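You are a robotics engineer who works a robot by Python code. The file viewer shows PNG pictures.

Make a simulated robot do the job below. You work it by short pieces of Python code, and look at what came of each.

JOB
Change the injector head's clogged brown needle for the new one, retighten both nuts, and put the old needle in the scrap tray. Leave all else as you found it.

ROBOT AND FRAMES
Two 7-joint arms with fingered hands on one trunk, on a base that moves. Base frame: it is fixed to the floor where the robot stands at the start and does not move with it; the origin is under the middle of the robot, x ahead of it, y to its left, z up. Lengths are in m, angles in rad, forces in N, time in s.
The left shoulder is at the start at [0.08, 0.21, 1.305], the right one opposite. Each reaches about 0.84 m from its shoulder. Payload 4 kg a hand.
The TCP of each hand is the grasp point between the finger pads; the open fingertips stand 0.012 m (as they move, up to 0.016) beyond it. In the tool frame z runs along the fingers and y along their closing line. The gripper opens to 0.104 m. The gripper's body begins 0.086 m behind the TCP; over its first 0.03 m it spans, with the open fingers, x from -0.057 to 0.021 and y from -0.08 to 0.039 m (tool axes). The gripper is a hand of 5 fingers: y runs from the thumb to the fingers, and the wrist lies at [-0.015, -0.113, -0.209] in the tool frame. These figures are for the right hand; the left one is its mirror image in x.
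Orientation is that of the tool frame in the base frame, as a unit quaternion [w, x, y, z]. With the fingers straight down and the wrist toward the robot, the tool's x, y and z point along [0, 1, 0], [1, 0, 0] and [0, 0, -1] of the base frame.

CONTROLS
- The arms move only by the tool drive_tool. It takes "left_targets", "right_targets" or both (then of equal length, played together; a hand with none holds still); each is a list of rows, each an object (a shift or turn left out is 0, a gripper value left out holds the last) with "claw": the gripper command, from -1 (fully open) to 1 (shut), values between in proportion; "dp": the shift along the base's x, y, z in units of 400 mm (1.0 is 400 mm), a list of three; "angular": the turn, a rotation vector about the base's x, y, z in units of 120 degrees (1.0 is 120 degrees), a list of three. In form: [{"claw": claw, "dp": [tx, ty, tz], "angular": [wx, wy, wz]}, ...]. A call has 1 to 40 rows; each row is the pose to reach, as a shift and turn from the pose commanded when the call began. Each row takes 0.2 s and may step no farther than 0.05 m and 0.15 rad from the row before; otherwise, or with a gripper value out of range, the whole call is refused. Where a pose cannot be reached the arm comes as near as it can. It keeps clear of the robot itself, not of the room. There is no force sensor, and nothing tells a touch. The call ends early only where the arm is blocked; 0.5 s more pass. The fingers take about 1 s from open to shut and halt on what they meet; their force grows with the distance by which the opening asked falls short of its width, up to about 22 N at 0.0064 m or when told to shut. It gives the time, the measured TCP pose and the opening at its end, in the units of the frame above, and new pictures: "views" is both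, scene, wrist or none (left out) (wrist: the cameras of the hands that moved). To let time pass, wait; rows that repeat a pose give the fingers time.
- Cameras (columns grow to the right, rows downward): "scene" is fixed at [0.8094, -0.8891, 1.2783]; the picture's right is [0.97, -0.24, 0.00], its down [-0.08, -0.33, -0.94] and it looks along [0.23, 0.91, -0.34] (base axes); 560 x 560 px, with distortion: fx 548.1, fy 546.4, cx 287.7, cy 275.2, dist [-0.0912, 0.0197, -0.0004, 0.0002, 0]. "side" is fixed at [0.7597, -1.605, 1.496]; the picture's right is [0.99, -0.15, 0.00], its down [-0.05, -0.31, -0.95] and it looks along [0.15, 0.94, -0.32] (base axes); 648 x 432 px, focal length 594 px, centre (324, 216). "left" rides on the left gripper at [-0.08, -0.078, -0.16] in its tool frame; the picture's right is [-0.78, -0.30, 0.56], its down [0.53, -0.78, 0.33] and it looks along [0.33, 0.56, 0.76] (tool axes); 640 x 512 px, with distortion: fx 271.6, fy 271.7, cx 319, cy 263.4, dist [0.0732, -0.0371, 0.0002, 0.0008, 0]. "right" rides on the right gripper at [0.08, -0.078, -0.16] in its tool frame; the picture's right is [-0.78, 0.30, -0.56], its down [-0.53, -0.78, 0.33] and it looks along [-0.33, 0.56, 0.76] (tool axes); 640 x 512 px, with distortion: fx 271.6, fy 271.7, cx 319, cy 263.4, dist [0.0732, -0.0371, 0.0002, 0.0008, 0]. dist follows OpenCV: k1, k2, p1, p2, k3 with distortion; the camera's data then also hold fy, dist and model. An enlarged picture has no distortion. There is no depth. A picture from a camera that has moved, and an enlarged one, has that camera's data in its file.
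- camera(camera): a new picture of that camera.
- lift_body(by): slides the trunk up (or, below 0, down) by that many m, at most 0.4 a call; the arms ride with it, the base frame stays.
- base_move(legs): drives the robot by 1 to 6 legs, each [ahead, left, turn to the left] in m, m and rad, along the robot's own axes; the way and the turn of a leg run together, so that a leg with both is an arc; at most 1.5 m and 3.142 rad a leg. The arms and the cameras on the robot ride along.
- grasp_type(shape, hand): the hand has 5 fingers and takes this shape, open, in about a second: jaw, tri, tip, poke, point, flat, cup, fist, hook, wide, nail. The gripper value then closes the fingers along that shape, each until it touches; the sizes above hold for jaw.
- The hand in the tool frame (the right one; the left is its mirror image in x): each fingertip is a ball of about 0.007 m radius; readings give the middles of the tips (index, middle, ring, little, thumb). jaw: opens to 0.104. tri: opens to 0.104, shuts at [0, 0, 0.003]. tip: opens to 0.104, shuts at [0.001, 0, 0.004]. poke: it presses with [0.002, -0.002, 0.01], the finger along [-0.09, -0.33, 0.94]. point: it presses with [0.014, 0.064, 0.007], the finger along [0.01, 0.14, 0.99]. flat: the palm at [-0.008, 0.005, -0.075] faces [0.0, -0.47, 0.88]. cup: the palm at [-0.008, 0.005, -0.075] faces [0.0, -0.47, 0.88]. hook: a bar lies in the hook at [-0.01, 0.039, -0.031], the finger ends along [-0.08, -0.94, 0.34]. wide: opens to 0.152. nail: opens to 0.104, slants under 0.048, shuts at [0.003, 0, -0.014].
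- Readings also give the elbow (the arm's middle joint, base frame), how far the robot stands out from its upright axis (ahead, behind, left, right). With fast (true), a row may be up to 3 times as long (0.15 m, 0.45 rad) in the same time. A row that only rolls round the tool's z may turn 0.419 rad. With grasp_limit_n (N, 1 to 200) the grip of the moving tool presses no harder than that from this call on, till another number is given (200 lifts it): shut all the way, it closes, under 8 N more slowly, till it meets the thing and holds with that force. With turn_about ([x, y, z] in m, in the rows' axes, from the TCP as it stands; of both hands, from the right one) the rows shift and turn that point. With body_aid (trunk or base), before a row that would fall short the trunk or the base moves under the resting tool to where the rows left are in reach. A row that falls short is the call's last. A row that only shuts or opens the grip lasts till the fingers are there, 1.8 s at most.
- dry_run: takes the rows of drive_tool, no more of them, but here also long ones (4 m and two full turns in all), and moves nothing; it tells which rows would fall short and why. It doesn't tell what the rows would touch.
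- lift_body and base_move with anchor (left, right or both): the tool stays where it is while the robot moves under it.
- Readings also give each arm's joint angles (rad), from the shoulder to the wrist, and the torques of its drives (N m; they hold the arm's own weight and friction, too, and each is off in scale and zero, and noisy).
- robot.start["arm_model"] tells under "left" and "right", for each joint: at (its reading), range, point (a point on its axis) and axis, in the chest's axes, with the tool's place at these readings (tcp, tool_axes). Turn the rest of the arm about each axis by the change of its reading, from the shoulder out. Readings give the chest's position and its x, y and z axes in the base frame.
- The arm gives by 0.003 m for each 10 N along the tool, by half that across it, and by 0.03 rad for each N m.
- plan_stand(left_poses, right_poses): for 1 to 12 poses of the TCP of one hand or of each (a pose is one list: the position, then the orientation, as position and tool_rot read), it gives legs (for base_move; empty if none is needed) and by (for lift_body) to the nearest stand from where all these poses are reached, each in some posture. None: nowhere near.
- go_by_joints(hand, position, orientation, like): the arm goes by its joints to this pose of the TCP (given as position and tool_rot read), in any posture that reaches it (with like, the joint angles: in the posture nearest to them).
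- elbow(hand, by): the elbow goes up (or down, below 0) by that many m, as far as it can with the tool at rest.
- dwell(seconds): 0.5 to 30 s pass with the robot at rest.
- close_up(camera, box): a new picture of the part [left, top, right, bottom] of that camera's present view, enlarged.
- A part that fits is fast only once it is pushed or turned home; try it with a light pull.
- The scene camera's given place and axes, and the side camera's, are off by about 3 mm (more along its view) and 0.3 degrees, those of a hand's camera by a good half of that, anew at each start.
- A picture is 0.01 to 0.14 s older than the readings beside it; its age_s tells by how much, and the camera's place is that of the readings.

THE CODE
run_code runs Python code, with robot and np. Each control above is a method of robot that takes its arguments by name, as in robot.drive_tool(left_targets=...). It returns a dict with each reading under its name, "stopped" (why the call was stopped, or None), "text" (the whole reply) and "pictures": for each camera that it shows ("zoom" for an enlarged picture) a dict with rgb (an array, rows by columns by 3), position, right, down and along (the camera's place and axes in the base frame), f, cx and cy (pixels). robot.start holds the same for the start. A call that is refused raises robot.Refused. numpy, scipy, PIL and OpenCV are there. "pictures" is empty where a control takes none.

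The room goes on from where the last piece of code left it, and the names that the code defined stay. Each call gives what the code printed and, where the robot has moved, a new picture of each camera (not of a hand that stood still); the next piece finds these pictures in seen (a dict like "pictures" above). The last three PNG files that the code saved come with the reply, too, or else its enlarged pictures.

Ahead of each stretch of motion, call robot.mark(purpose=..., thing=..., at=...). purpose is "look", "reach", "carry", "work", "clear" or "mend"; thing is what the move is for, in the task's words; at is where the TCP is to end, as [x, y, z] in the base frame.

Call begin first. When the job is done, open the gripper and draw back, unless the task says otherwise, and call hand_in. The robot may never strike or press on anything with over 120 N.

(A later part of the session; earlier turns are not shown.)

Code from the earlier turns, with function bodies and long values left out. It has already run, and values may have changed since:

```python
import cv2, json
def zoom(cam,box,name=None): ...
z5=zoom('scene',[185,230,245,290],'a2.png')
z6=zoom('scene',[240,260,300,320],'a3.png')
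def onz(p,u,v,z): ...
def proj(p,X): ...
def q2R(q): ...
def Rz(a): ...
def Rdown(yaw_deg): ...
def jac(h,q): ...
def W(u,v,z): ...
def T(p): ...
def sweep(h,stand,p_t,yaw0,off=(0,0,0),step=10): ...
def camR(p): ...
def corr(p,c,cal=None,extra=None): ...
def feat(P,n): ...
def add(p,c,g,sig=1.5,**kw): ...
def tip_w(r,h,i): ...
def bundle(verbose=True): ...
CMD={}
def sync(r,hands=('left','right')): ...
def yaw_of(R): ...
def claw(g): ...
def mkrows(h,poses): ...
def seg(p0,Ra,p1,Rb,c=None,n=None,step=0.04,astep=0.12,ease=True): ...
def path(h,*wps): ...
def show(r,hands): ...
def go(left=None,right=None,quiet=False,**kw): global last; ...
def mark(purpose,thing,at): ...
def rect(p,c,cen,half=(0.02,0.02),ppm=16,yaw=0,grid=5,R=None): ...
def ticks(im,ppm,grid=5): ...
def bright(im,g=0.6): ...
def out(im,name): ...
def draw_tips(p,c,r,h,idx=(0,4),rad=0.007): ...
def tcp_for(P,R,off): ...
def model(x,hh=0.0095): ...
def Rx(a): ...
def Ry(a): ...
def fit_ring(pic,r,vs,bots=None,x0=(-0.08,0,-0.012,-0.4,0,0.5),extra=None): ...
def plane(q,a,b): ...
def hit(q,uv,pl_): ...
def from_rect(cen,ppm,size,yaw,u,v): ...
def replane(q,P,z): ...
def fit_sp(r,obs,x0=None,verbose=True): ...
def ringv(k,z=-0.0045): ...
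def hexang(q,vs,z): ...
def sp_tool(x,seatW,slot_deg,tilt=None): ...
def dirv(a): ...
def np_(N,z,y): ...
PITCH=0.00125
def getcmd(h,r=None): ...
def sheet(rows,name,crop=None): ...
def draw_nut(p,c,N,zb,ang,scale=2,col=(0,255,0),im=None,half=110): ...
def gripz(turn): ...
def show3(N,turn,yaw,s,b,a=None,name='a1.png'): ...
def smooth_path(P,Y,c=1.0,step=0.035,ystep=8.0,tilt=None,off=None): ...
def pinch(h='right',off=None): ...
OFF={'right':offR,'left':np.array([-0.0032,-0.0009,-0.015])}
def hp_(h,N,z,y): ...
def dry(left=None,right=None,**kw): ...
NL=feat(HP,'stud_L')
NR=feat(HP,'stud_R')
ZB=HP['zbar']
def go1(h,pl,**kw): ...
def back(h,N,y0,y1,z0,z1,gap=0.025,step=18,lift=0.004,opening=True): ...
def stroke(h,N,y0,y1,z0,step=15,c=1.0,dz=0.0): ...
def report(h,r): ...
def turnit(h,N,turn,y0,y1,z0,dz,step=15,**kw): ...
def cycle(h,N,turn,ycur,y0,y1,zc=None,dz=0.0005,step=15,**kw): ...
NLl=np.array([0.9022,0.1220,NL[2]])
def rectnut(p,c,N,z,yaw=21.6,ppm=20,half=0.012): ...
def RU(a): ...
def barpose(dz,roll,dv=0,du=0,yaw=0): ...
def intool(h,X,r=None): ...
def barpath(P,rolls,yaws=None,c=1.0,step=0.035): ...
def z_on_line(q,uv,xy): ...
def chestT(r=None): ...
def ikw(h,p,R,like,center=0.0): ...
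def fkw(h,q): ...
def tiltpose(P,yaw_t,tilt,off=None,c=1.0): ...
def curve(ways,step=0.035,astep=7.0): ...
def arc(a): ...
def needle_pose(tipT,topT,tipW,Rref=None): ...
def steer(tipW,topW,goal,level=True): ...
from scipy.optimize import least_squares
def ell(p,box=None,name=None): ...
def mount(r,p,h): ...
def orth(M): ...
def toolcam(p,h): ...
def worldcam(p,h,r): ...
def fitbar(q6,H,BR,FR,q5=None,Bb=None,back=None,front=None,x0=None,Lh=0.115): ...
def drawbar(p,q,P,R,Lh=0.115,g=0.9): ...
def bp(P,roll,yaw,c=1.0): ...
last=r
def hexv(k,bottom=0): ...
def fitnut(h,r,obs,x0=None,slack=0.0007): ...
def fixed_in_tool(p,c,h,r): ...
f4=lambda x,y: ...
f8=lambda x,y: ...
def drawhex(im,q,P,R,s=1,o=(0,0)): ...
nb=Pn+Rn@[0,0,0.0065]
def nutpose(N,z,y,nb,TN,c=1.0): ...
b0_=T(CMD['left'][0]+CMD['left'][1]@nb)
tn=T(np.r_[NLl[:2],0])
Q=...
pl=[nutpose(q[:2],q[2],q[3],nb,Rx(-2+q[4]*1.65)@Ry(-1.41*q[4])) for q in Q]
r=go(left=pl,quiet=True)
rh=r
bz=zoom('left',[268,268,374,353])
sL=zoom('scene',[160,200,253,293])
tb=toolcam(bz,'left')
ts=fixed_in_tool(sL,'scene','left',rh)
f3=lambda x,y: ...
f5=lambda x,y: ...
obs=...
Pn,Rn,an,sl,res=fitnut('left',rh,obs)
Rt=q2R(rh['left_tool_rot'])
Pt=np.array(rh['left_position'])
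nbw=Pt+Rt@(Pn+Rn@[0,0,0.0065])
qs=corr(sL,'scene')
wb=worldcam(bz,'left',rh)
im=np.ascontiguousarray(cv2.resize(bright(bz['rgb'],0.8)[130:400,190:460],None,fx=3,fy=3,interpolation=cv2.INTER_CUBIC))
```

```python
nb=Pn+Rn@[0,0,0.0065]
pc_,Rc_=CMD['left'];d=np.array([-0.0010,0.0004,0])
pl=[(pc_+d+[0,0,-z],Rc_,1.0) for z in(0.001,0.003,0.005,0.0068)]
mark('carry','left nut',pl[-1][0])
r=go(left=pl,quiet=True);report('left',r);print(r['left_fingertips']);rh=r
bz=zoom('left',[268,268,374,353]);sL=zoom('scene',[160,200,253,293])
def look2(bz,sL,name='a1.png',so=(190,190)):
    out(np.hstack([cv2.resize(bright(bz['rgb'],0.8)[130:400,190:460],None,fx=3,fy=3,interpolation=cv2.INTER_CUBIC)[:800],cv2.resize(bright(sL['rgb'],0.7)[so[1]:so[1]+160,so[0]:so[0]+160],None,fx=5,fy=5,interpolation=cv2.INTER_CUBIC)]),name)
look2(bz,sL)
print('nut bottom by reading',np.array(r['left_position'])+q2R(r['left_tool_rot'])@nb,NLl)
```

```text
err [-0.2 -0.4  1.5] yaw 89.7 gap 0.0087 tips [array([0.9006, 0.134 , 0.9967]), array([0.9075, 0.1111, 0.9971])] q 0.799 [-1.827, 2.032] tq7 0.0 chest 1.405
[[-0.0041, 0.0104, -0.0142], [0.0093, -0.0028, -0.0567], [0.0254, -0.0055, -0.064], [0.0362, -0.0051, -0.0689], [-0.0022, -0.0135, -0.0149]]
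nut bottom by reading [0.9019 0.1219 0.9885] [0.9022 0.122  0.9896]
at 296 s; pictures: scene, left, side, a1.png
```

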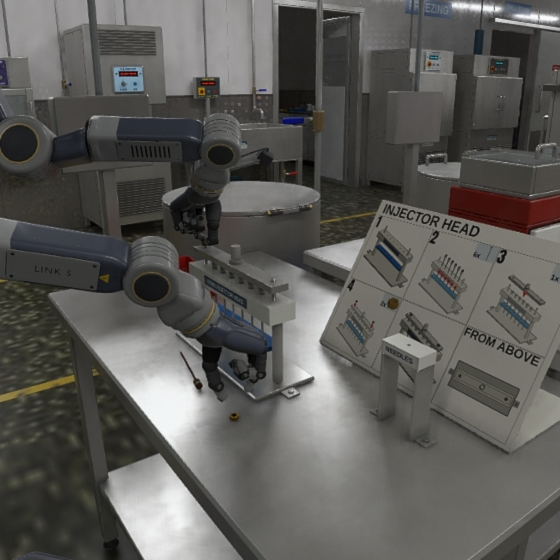

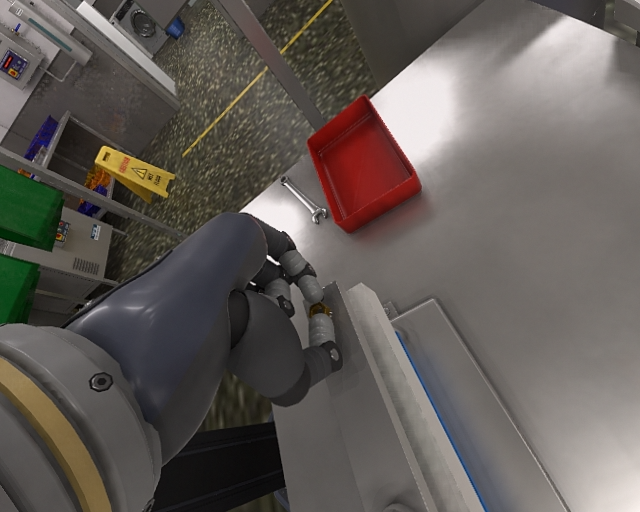

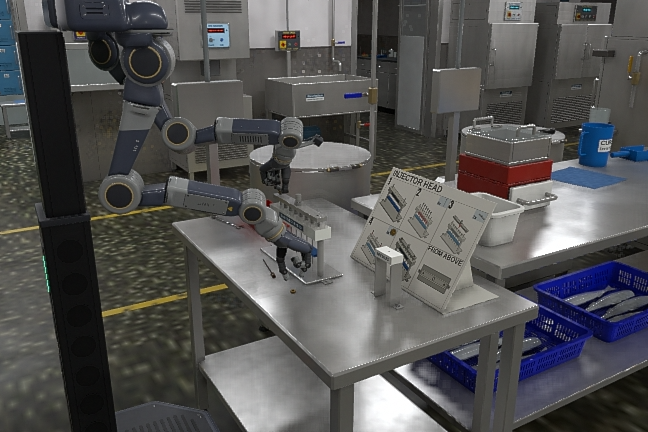

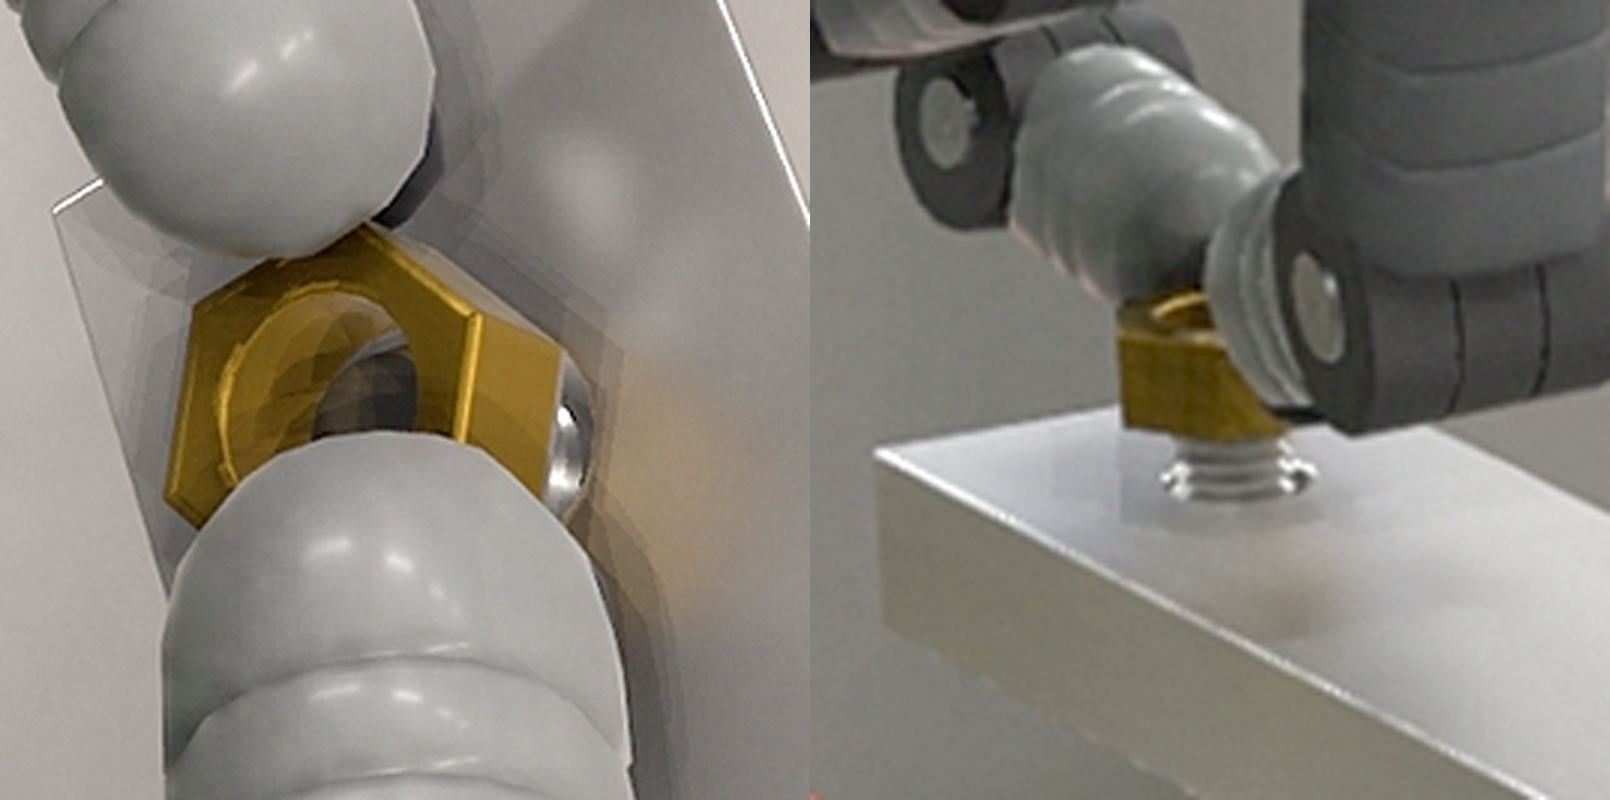

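```python
def spin(h,N,dy,step=15,c=1.0,dz=0.0):
    p,R=CMD[h];n=int(np.ceil(abs(dy)/step));res=[];ax=np.array([N[0],N[1],0])
    for i in range(1,n+1):
        a=dy*i/n;M=Rz(np.radians(a));res.append((ax+M@(p-ax)+[0,0,PITCH*a/360+dz*min(1,i/3)],M@R,c))
    return res
def unwrap_rows(): pass
pl=spin('left',NLl,-240,dz=-0.0003)
print(dry(left=pl))
```

```text
every row is in reach
at 296 s; pictures: scene, side
```

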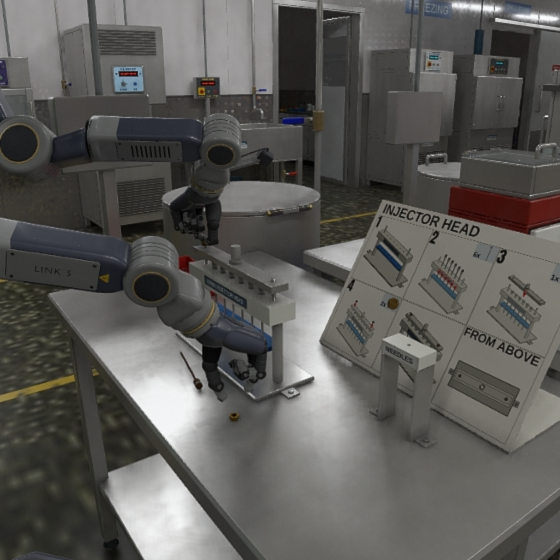

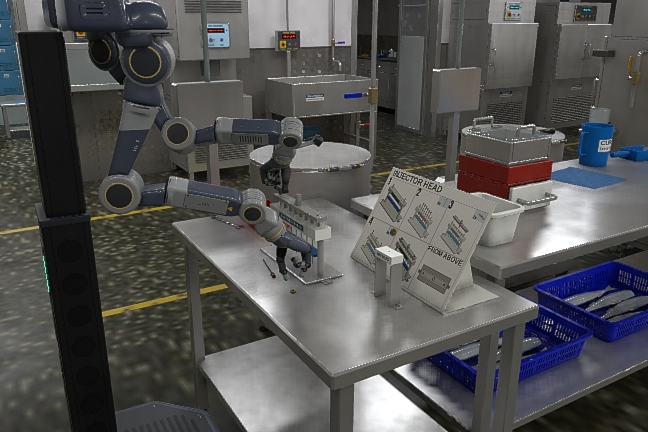

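```python
mark('work','left nut',pl[-1][0])
r=go(left=pl,quiet=True,grasp_limit_n=8);report('left',r);print(r['left_fingertips']);rh=r
bz=zoom('left',[268,268,374,353]);sL=zoom('scene',[160,200,253,293]);look2(bz,sL)
print('nut bottom by reading',np.array(r['left_position'])+q2R(r['left_tool_rot'])@nb,NLl)
```

```text
err [ 0.6 -0.2  2.3] yaw -149.9 gap 0.0083 tips [array([0.8938, 0.1144, 0.9966]), array([0.908 , 0.1317, 0.9965])] q 0.429 [-1.869, -2.29] tq7 -0.17 chest 1.4055
[[-0.0033, 0.0097, -0.0145], [0.0087, -0.0022, -0.0581], [0.0248, -0.0051, -0.0655], [0.0372, -0.0059, -0.0698], [-0.0029, -0.0127, -0.0147]]
nut bottom by reading [0.9026 0.1216 0.9881] [0.9022 0.122  0.9896]
at 300 s; pictures: scene, left, side, a1.png
```

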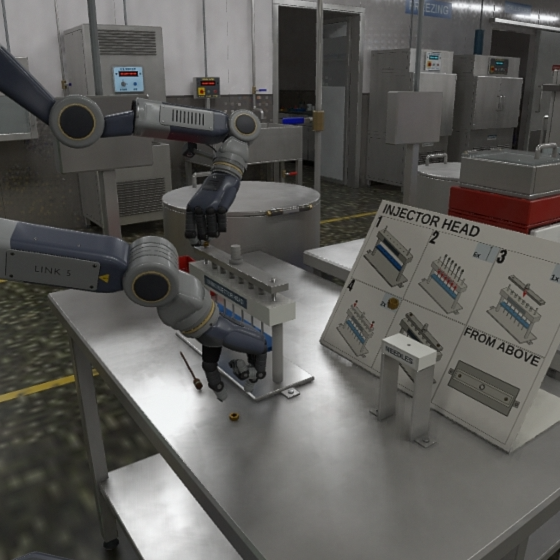

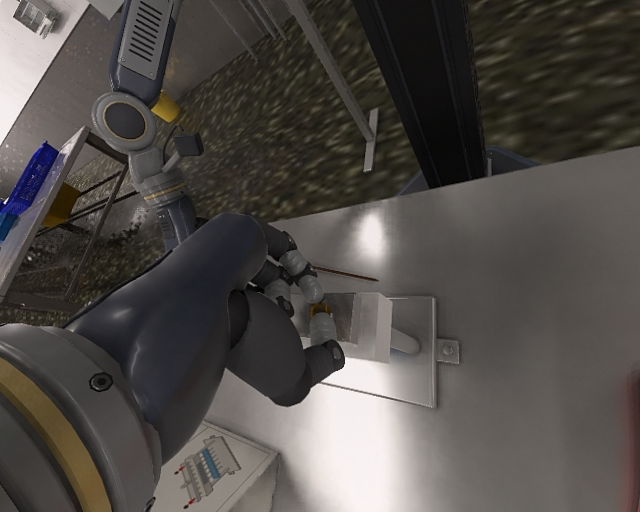

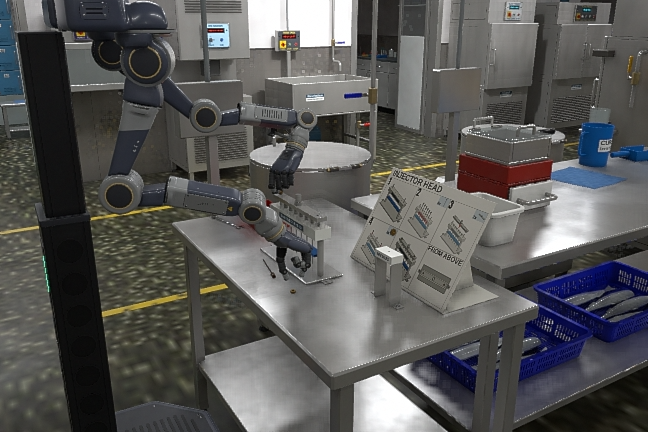

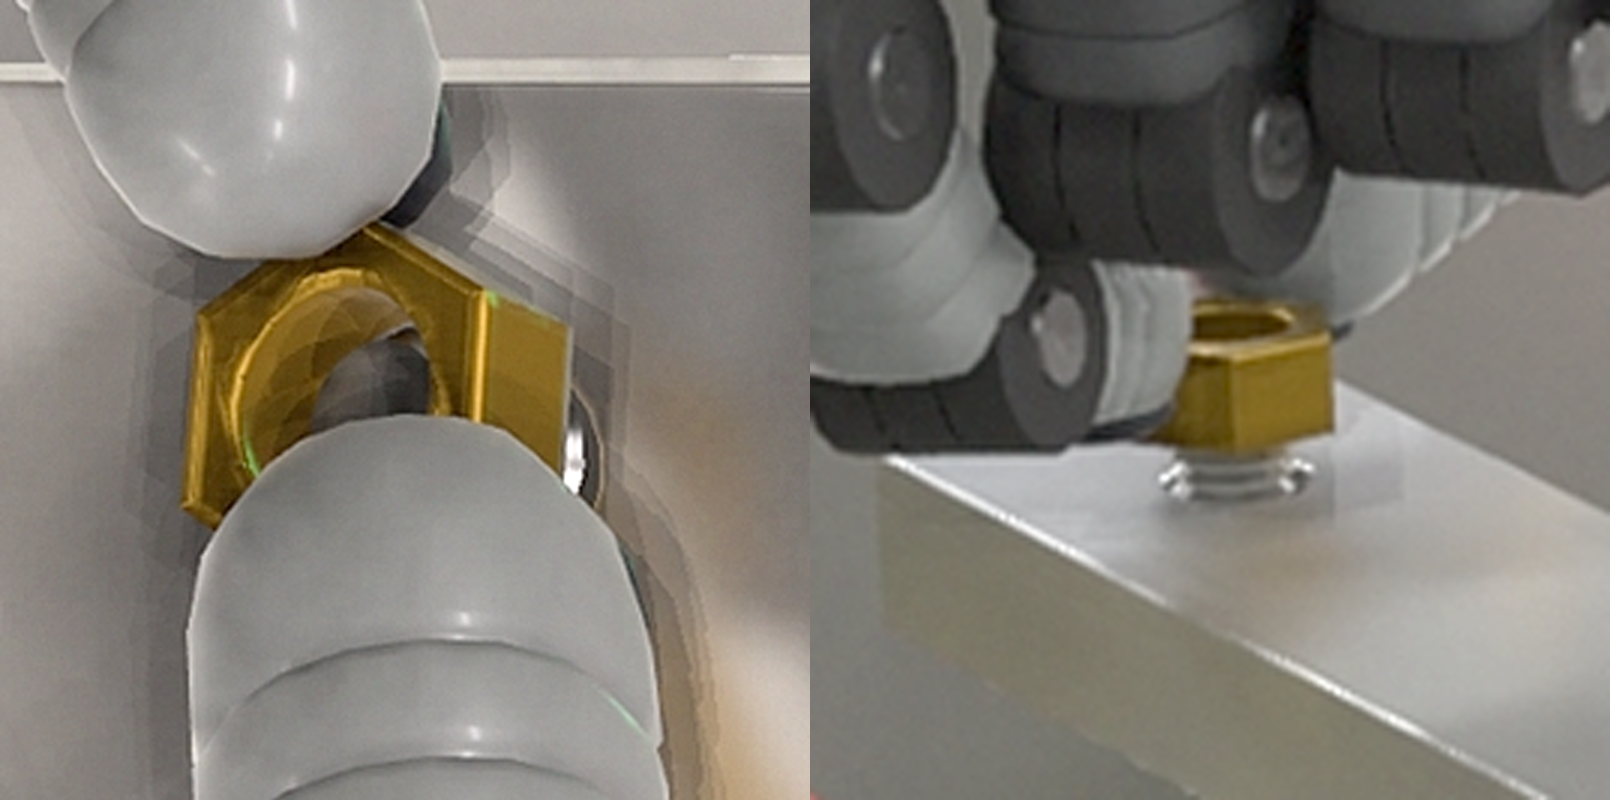

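```python
def nutz(p,N,pts,a0):
    """pts: (x,y,k,top) ; vertex k at world angle a+k"""
    q=corr(p,'scene')
    def f(x): return np.concatenate([proj(q,[N[0]+x[2]+0.0075*np.cos(np.radians(x[1]+k)),N[1]+0.0075*np.sin(np.radians(x[1]+k)),x[0]+0.0065*t])-np.array([u,v]) for u,v,k,t in pts]+[[x[2]/0.0003]])
    s=least_squares(f,[ZB+0.003,a0,0],x_scale=[1e-3,3,1e-3]);return round((s.x[0]-ZB)*1e3,2),round(s.x[1],1),round(s.x[2]*1e3,2),np.abs(s.fun).max().round(2)
print(nutz(sL,NL,[(*f5(425,456),0,0),(*f5(525,434),60,0),(*f5(421,358),0,1),(*f5(521,338),60,1)],-95))
qs=corr(sL,'scene');print((proj(qs,[NL[0],NL[1],ZB])-190+0.5)*5-0.5)
```

```text
(np.float64(4.47), np.float64(-93.9), np.float64(-0.05), np.float64(0.31))
[424.9673 491.1886]
at 300 s; pictures: none, as the robot has not moved
```

```python
ims=[];info=[]
for nm,N in(('z5',NL),('c8',NL),('i2',NL),('z6',NR),('c7',NR),('n6',NR)):
    p=globals()[nm];u=proj(corr(p,'scene'),[N[0],N[1],ZB+0.003]);s=p['f']/3300;hw=int(40*s)
    x0,y0=int(u[0])-hw,int(u[1])-hw
    if x0<0 or y0<0 or x0+2*hw>560 or y0+2*hw>560: print(nm,'out',u);ims.append(np.zeros((480,480,3),np.uint8));continue
    ims.append(cv2.resize(bright(p['rgb'],0.7)[y0:y0+2*hw,x0:x0+2*hw],(480,480),interpolation=cv2.INTER_CUBIC));print(nm,x0,y0,480/(2*hw))
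out(np.vstack([np.hstack(ims[:3]),np.hstack(ims[3:])]),'a1.png')
```

```text
z5 129 90 3.9344262295081966
c8 144 88 6.153846153846154
i2 415 89 6.153846153846154
z6 250 123 3.9344262295081966
c7 252 308 6.153846153846154
n6 204 216 3.9344262295081966
at 300 s; pictures: a1.png
```

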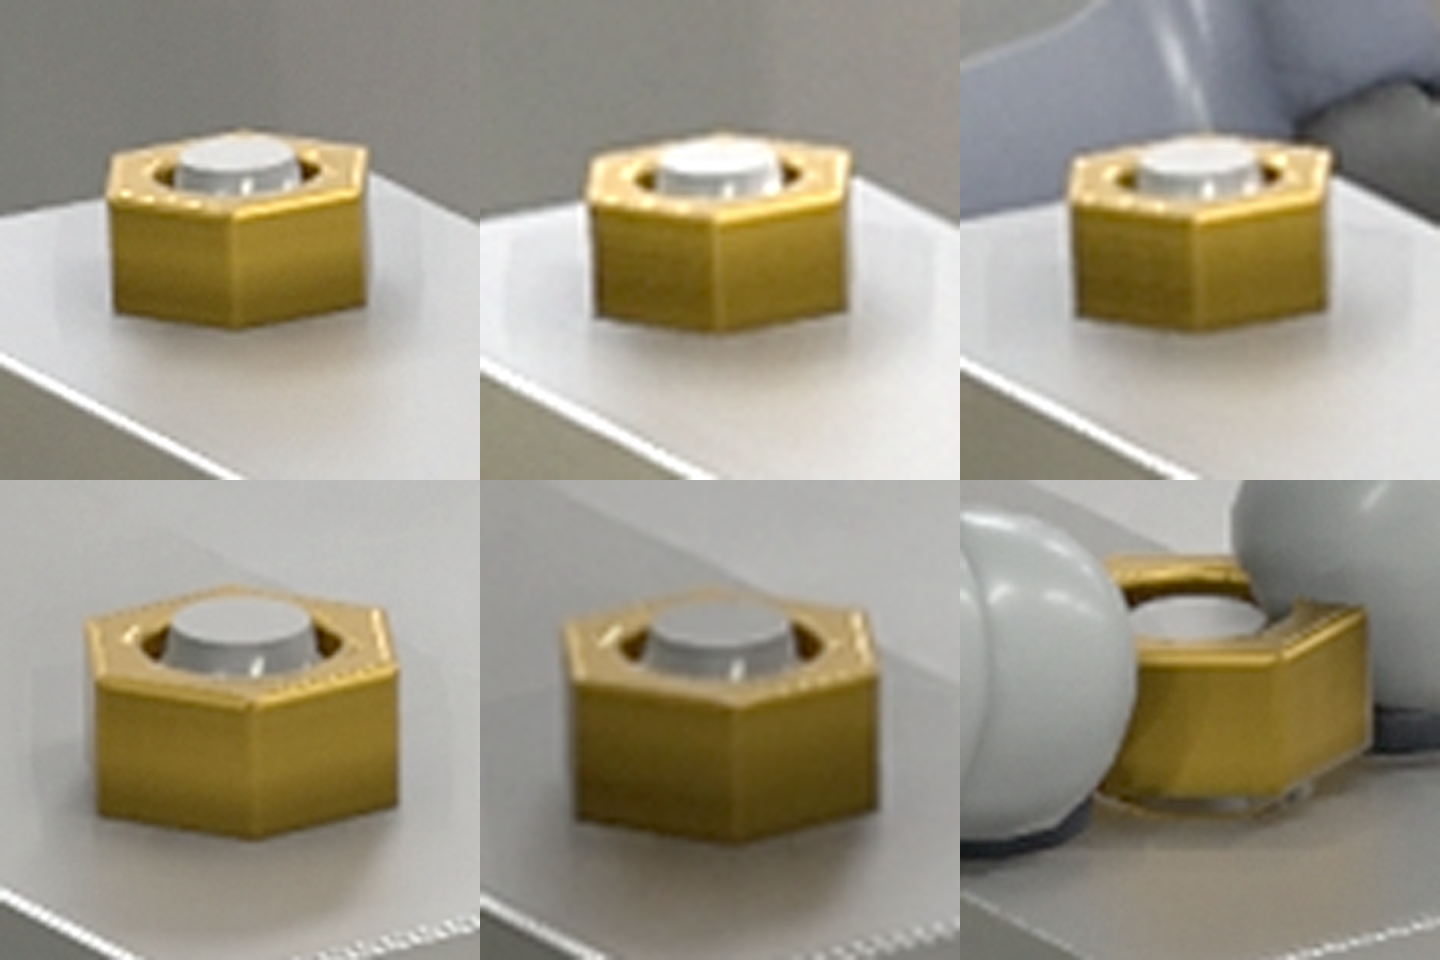

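```python
g=lambda x0,y0,s:(lambda x,y:(x0+(x+0.5)/s-0.5,y0+(y+0.5)/s-0.5))
fa=g(129,90,3.9344);fb=g(250,123,3.9344)
print(nutz(z5,NL,[(*fa(239,329),0,0),(*fa(367,306),60,0),(*fa(113,313),-60,0),(*fa(234,217),0,1),(*fa(364,196),60,1),(*fa(107,200),-60,1)],-98))
print(nutz(z6,NR,[(*fb(256,841-480),0,0),(*fb(398,806-480),60,0),(*fb(97,816-480),-60,0),(*fb(253,703-480),0,1),(*fb(399,669-480),60,1),(*fb(96,680-480),-60,1)],-98))
```

```text
(np.float64(0.21), np.float64(-98.0), np.float64(-0.04), np.float64(1.64))
(np.float64(0.21), np.float64(-98.4), np.float64(-0.16), np.float64(0.99))
at 300 s; pictures: none, as the robot has not moved
```

```python
SZ={'left':[160,200,253,293],'right':[228,234,321,327]}
def cyc(h,N,turn,ycur,y0,y1,dz=0.0005,lim=12,zc=None,step=15):
    z0=gripz(turn) if zc is None else zc
    pl=back(h,N,ycur,y0,pinch(h,OFF[h])[2],z0)
    mark('reach',h+' nut',pl[-1][0]);r=go1(h,pl,quiet=True)
    a=zoom(h,[268,268,374,353] if h=='left' else [266,268,372,353]);s0=zoom('scene',SZ[h])
    print('err0',((np.array(r[h+'_position'])-CMD[h][0])*1e3).round(1),end=' ')
    pl=[(CMD[h][0],CMD[h][1],1.0)]+stroke(h,N,y0,y1,z0,step=step,dz=dz)
    mark('work',h+' nut',pl[-1][0]);r=go1(h,pl,quiet=True,grasp_limit_n=lim)
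    b=zoom(h,[268,268,374,353] if h=='left' else [266,268,372,353]);s=zoom('scene',SZ[h]);print('turn',turn+y1-y0,end=' ');report(h,r)
    return turn+y1-y0,a,s0,b,s
def strip(a,s0,b,s):
    f=lambda p:cv2.resize(bright(p['rgb'],0.8)[130:400,185:455],(400,400),interpolation=cv2.INTER_CUBIC)
    g=lambda p:cv2.resize(bright(p['rgb'],0.7)[210:330,215:335],(400,400),interpolation=cv2.INTER_CUBIC)
    return np.hstack([f(a),g(s0),f(b),g(s)])
turnL=1230
turnL,*p1=cyc('left',NLl,turnL,-150,90,-150)
out(strip(*p1),'a1.png')
```

```text
err0 [ 1.4 -1.2  2.3] turn 990 err [-2.9  3.1  1.5] yaw -149.4 gap 0.0058 tips [array([0.8913, 0.1195, 0.9885]), array([0.9044, 0.1338, 0.9903])] q 0.347 [-1.838, -2.327] tq7 -0.32 chest 1.4051
at 309 s; pictures: scene, left, side, a1.png
```

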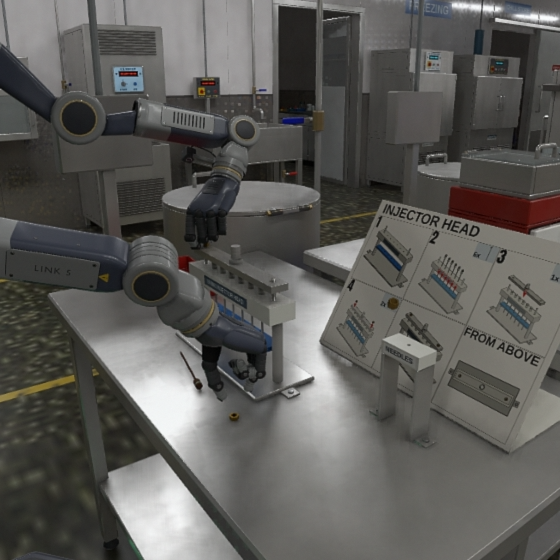

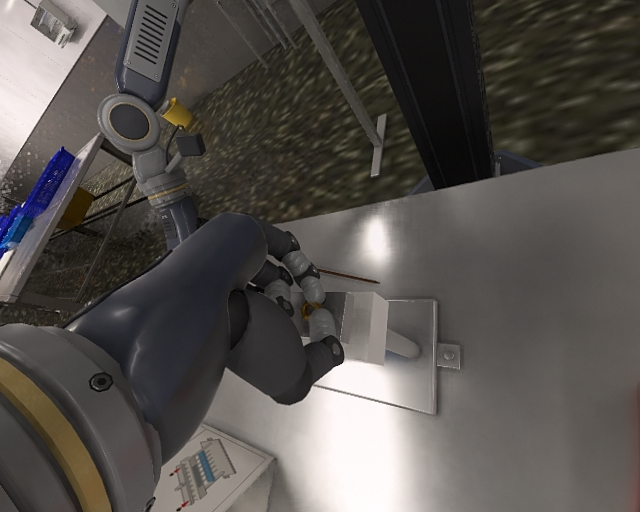

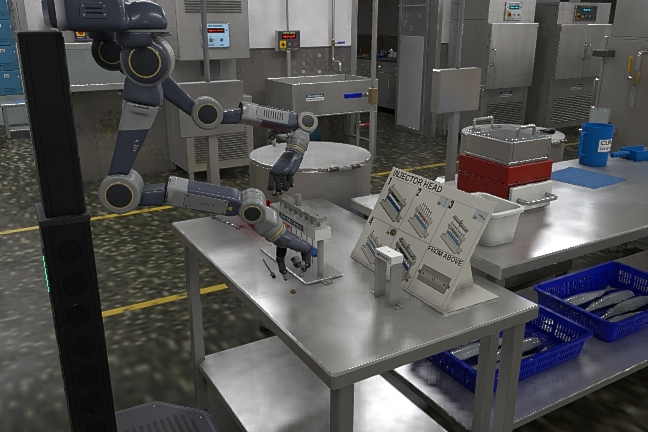

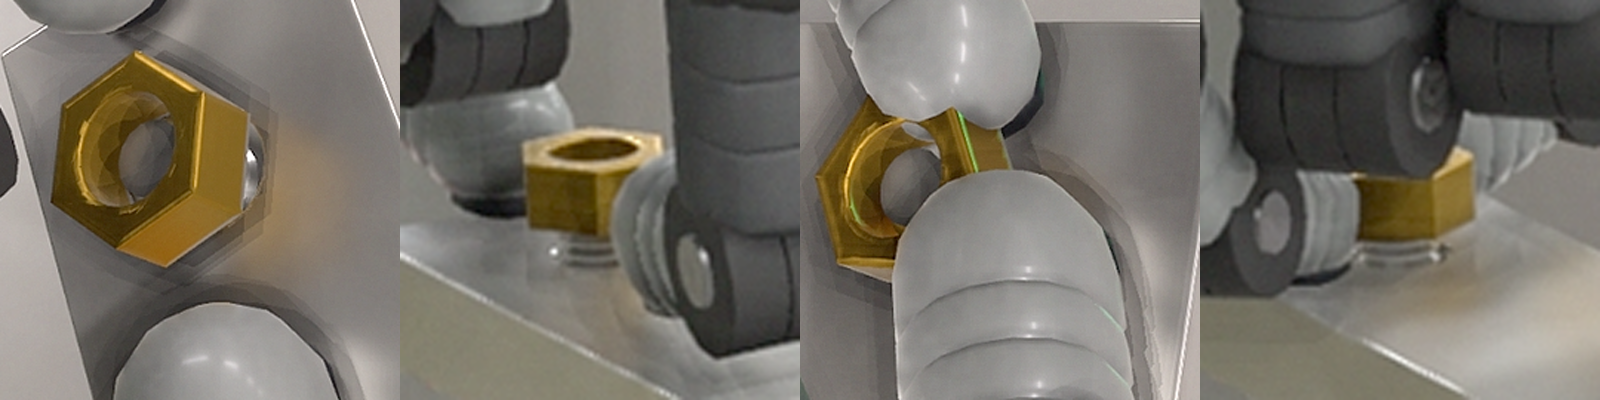

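```python
a,s0,b,s=p1
out(np.hstack([cv2.resize(bright(s0['rgb'],0.7)[215:315,225:325],(800,800),interpolation=cv2.INTER_CUBIC),cv2.resize(bright(s['rgb'],0.7)[215:315,225:325],(800,800),interpolation=cv2.INTER_CUBIC)]),'a1.png')
print(last['left_fingertips'],last['left_joint torques'],rh['left_joint torques'])
out(np.hstack([rectnut(a,'left',NL,ZB+0.0065+0.0043),rectnut(b,'left',NL,ZB+0.0065+0.0035)]),'a2.png')
```

```text
[[-0.0057, 0.0085, -0.0136], [0.0093, -0.0029, -0.0597], [0.0257, -0.0047, -0.0649], [0.037, -0.0058, -0.0693], [-0.0041, -0.0107, -0.0162]] [-1.22, 16.42, 0.63, 6.27, 1.16, 1.26, -0.32] [-0.28, 13.57, -0.06, 4.43, 0.17, 0.69, -0.17]
at 309 s; pictures: a1.png, a2.png
```

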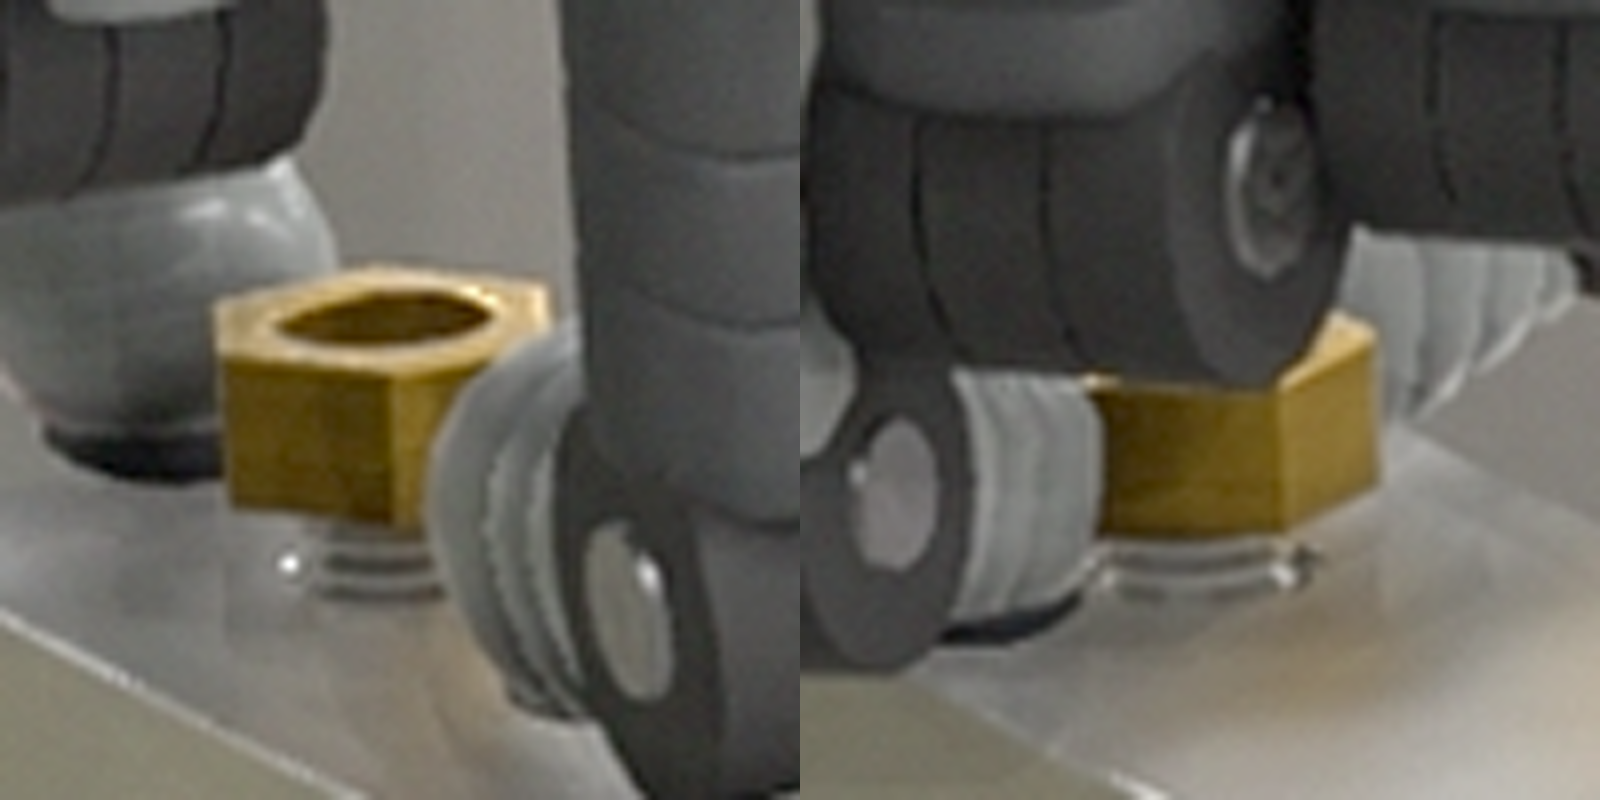

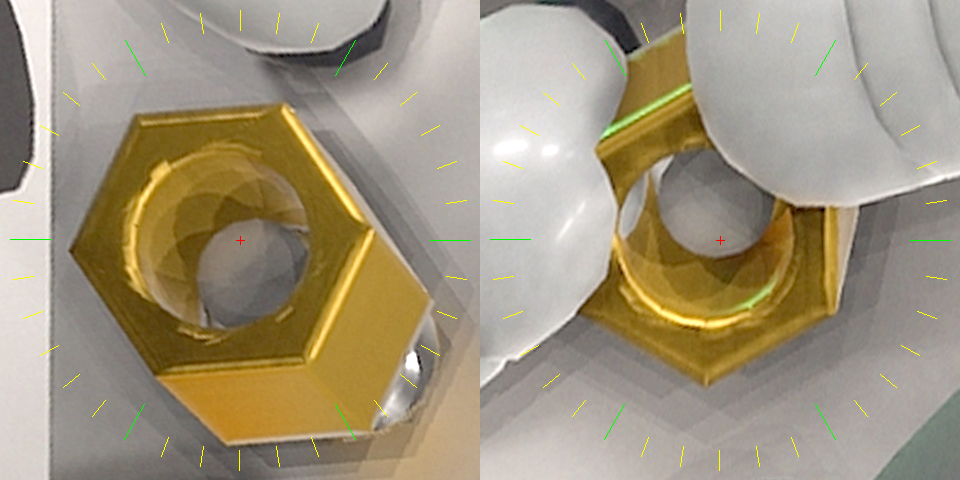

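```python
f8s=g(225,215,8)
print(nutz(s0,NL,[(*f8s(393,527),0,0),(*f8s(231,507),-60,0),(*f8s(388,378),0,1),(*f8s(219,357),-60,1),(*f8s(545,285),120,1)],-94))
print(nutz(s,NL,[(*f8s(485,535),0,0),(*f8s(583,483),60,0),(*f8s(478,388),0,1),(*f8s(577,335),60,1)],-70))
```

```text
(np.float64(4.5), np.float64(-94.8), np.float64(-0.1), np.float64(0.76))
(np.float64(3.75), np.float64(-67.4), np.float64(-0.07), np.float64(0.96))
at 309 s; pictures: none, as the robot has not moved
```

```python
OFF['left']=np.array([-0.0016,-0.0009,-0.015])
turnL=1020
pl=back('left',NLl,-150,117,pinch('left',OFF['left'])[2],ZB+0.0103);print(dry(left=pl),len(pl))
turnL,*p1=cyc('left',NLl,turnL,-150,117,-146,dz=0,lim=9,zc=ZB+0.0103)
print(last['left_fingertips'])
out(strip(*p1),'a1.png');a,s0,b,s=p1
out(np.hstack([rectnut(a,'left',NL,ZB+0.0065+0.0035),rectnut(b,'left',NL,ZB+0.0065+0.0026)]),'a2.png')
```

```text
every row is in reach 17
err0 [ 0.9  1.2 -0.4] turn 757 err [-1.3  1.1 -0.2] yaw -146.2 gap 0.0084 tips [array([0.8931, 0.114 , 0.9902]), array([0.9063, 0.1341, 0.9924])] q 0.443 [-1.852, -2.272] tq7 0.01 chest 1.4063
[[-0.0028, 0.011, -0.0135], [0.0085, -0.0022, -0.0587], [0.024, -0.0041, -0.0668], [0.0373, -0.0047, -0.0703], [-0.0034, -0.0129, -0.0167]]
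at 318 s; pictures: scene, left, side, a1.png, a2.png
```

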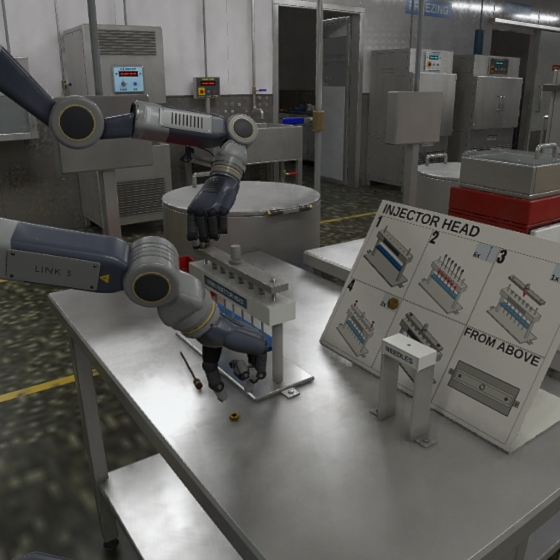

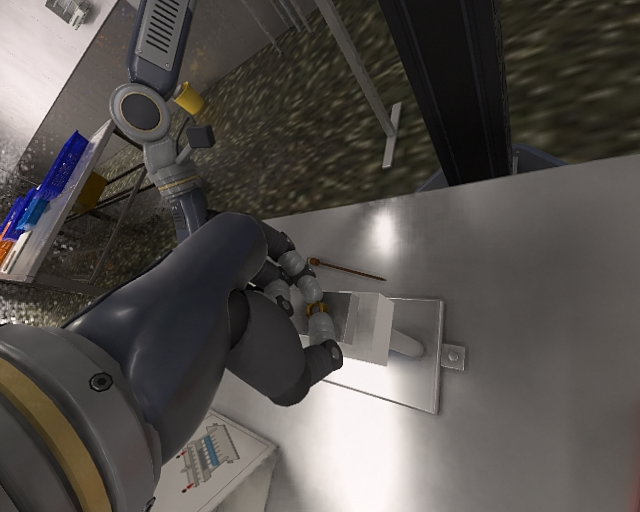

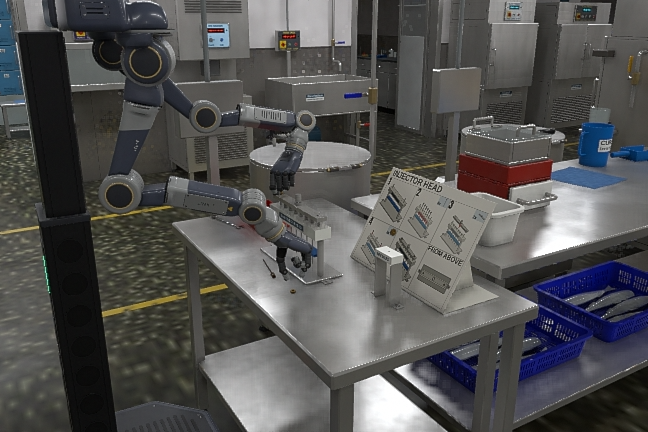

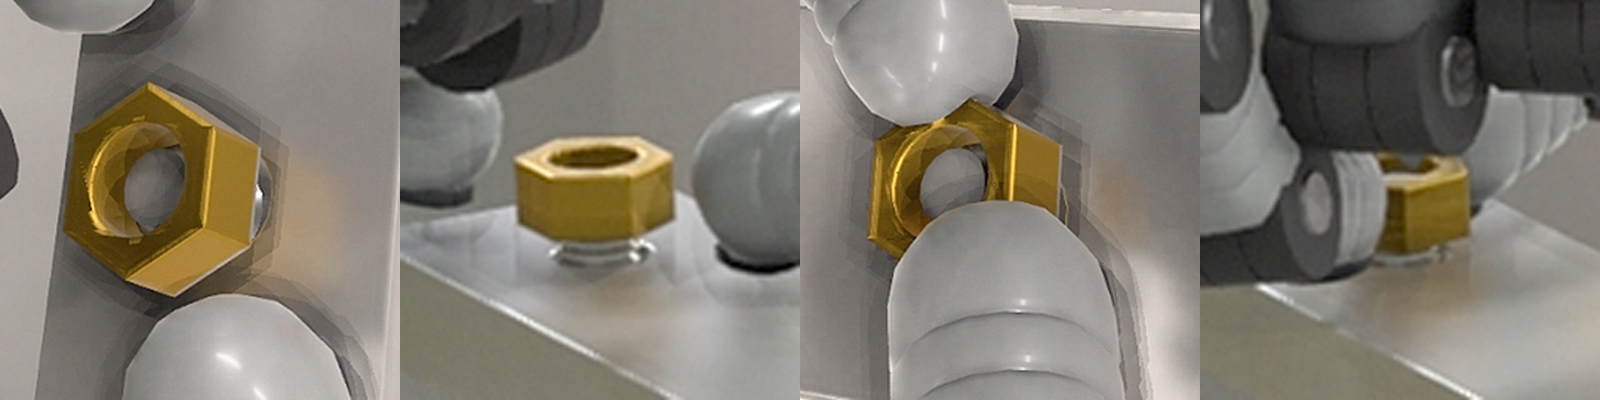

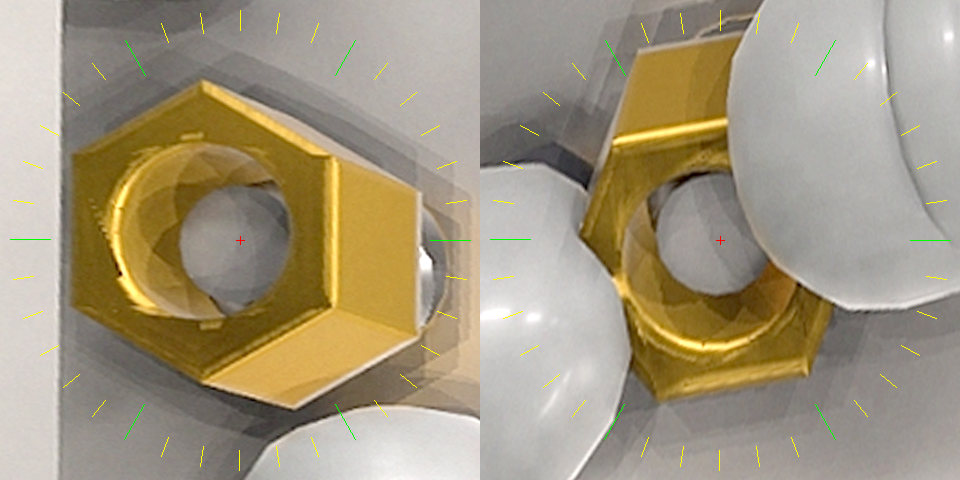

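```python
turnL=760;rowsI=[]
for i in range(2):
    t0_=turnL
    turnL,*p1=cyc('left',NLl,turnL,-146,99,-146,dz=0,lim=9,zc=ZB+PITCH*turnL/360+0.0068)
    turnL+=5;print(last['left_fingertips'][0],last['left_fingertips'][4])
    rowsI.append(strip(*p1))
    err=np.array(last['left_position'])-CMD['left'][0]
    if np.abs(err[:2]).max()>0.0028: break
out(np.vstack(rowsI),'a1.png');a,s0,b,s=p1
out(np.hstack([rectnut(a,'left',NL,ZB+0.0075+PITCH*t0_/360),rectnut(b,'left',NL,ZB+0.0075+PITCH*turnL/360),cv2.resize(bright(s['rgb'],0.7)[235:315,235:315],(480,480),interpolation=cv2.INTER_CUBIC)]),'a2.png')
```

```text
err0 [-0.5  0.5 -0. ] turn 515 err [-1.   1.3  1.4] yaw -146.3 gap 0.0084 tips [array([0.8933, 0.1135, 0.9904]), array([0.9072, 0.1339, 0.9925])] q 0.438 [-1.852, -2.278] tq7 0.01 chest 1.4053
[-0.0025, 0.0116, -0.0129] [-0.0027, -0.013, -0.0159]
err0 [ 0.7  0.2 -0.9] turn 275 err [-1.9 -0.3 -0.4] yaw -146.3 gap 0.0076 tips [array([0.8931, 0.1141, 0.989 ]), array([0.9062, 0.1317, 0.9906])] q 0.44 [-1.85, -2.278] tq7 -0.02 chest 1.405
[-0.0032, 0.0094, -0.0143] [-0.0025, -0.0124, -0.0167]
at 337 s; pictures: scene, side, a1.png, a2.png
```

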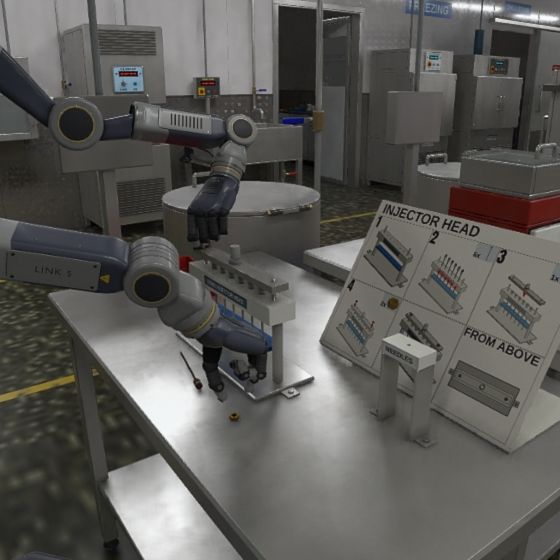

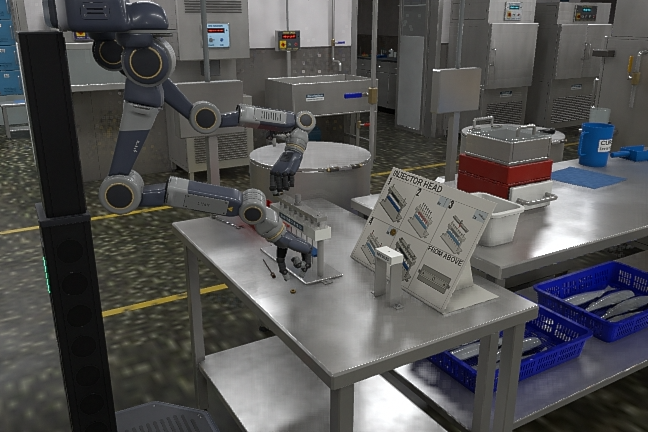

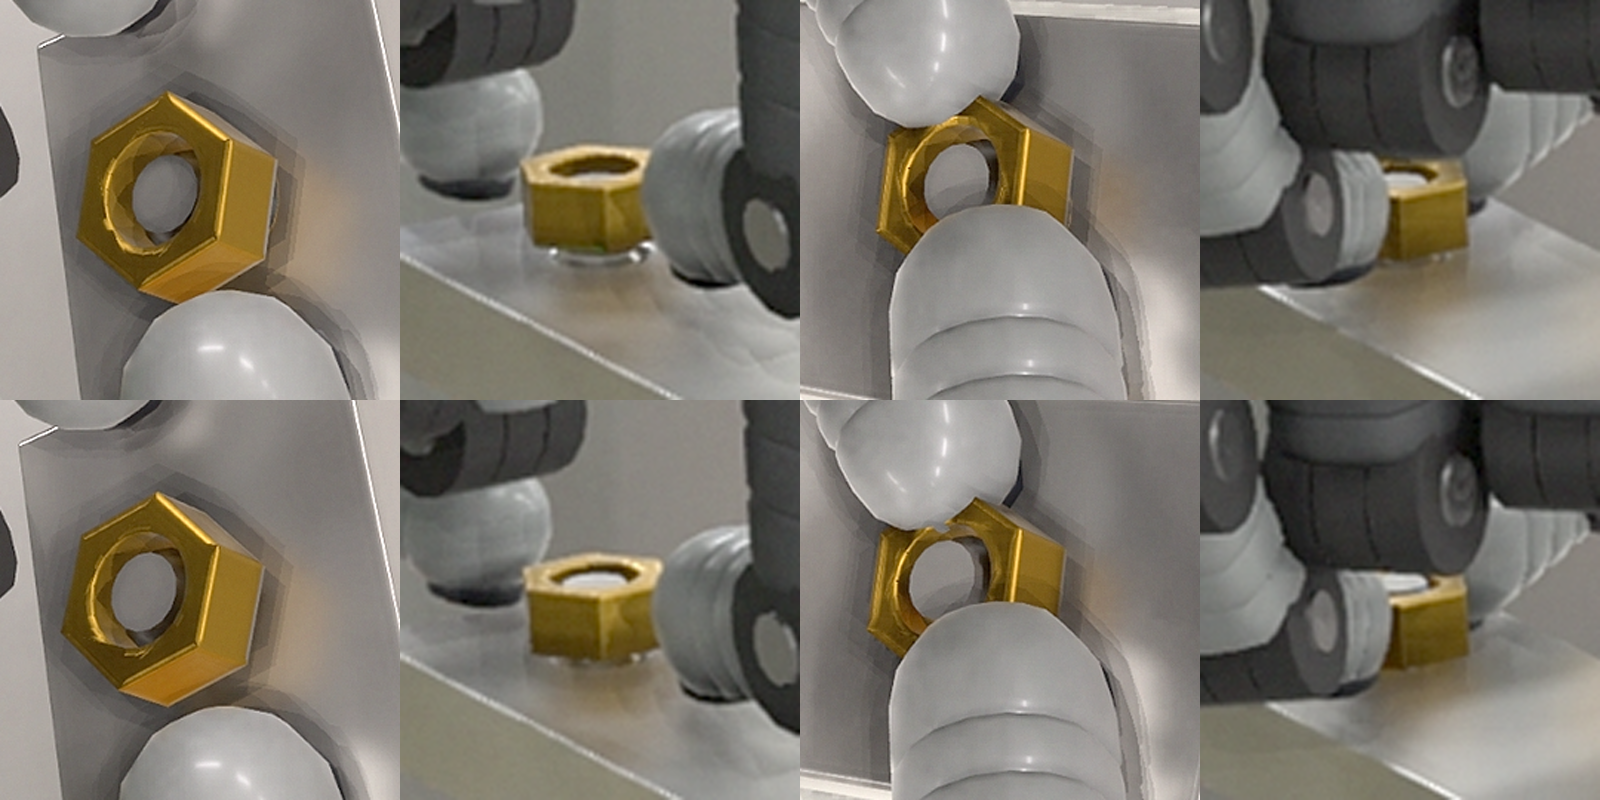

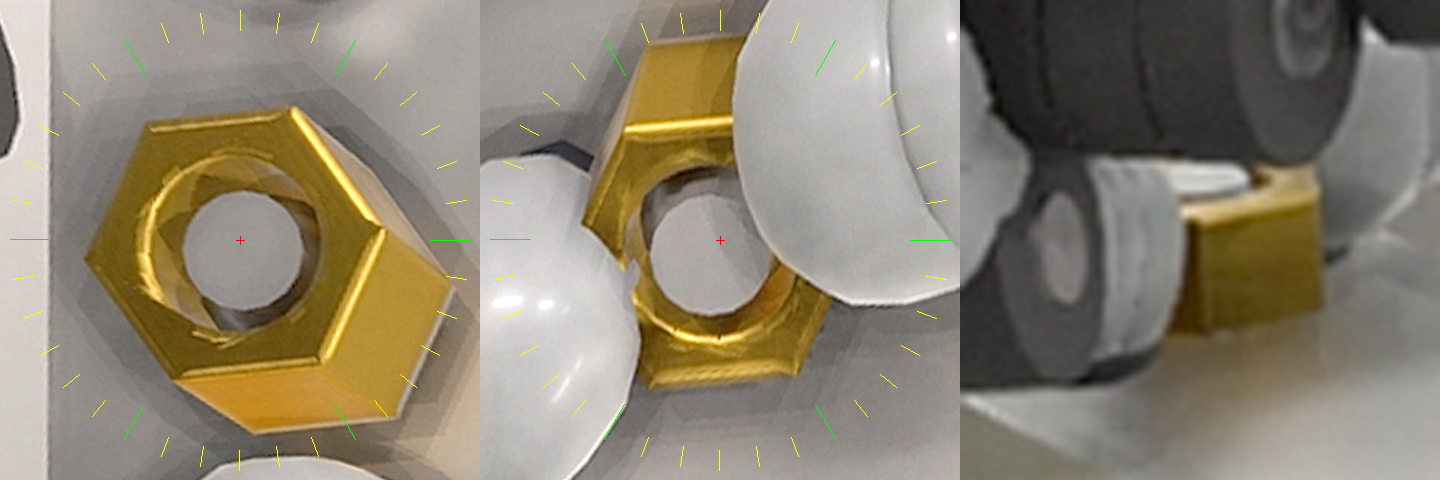

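```python
f6=g(235,235,6)
hz=nutz(s,NL,[(*f6(243,334),0,0),(*f6(364,308),60,0),(*f6(239,223),0,1),(*f6(359,196),60,1)],-93);print(hz)
turnL=(hz[0]-0.21)/1.25*360;print(turnL)
t0_=turnL
turnL,*p1=cyc('left',NLl,turnL,-146,95.5,-146,dz=0.0005,lim=9,zc=ZB+PITCH*turnL/360+0.0070)
print(last['left_fingertips'][0],last['left_fingertips'][4])
out(strip(*p1),'a1.png');a,s0,b,s=p1
out(np.hstack([rectnut(a,'left',NL,ZB+0.0075+PITCH*t0_/360),rectnut(b,'left',NL,ZB+0.0075+PITCH*turnL/360),cv2.resize(bright(s['rgb'],0.7)[235:315,235:315],(480,480),interpolation=cv2.INTER_CUBIC)]),'a2.png')
out(cv2.resize(bright(s0['rgb'],0.7)[235:315,235:315],(800,800),interpolation=cv2.INTER_CUBIC),'a3.png')
```

```text
(np.float64(1.21), np.float64(-93.7), np.float64(-0.04), np.float64(0.7))
288.0
err0 [0.3 0.1 0.3] turn 46.5 err [-1.6 -1.2 -0.6] yaw -146.1 gap 0.008 tips [array([0.8934, 0.1126, 0.9886]), array([0.9064, 0.131 , 0.9885])] q 0.438 [-1.848, -2.281] tq7 -0.01 chest 1.4055
[-0.0029, 0.0099, -0.014] [-0.0027, -0.0126, -0.0148]
at 346 s; pictures: scene, side, a1.png, a2.png, a3.png
```

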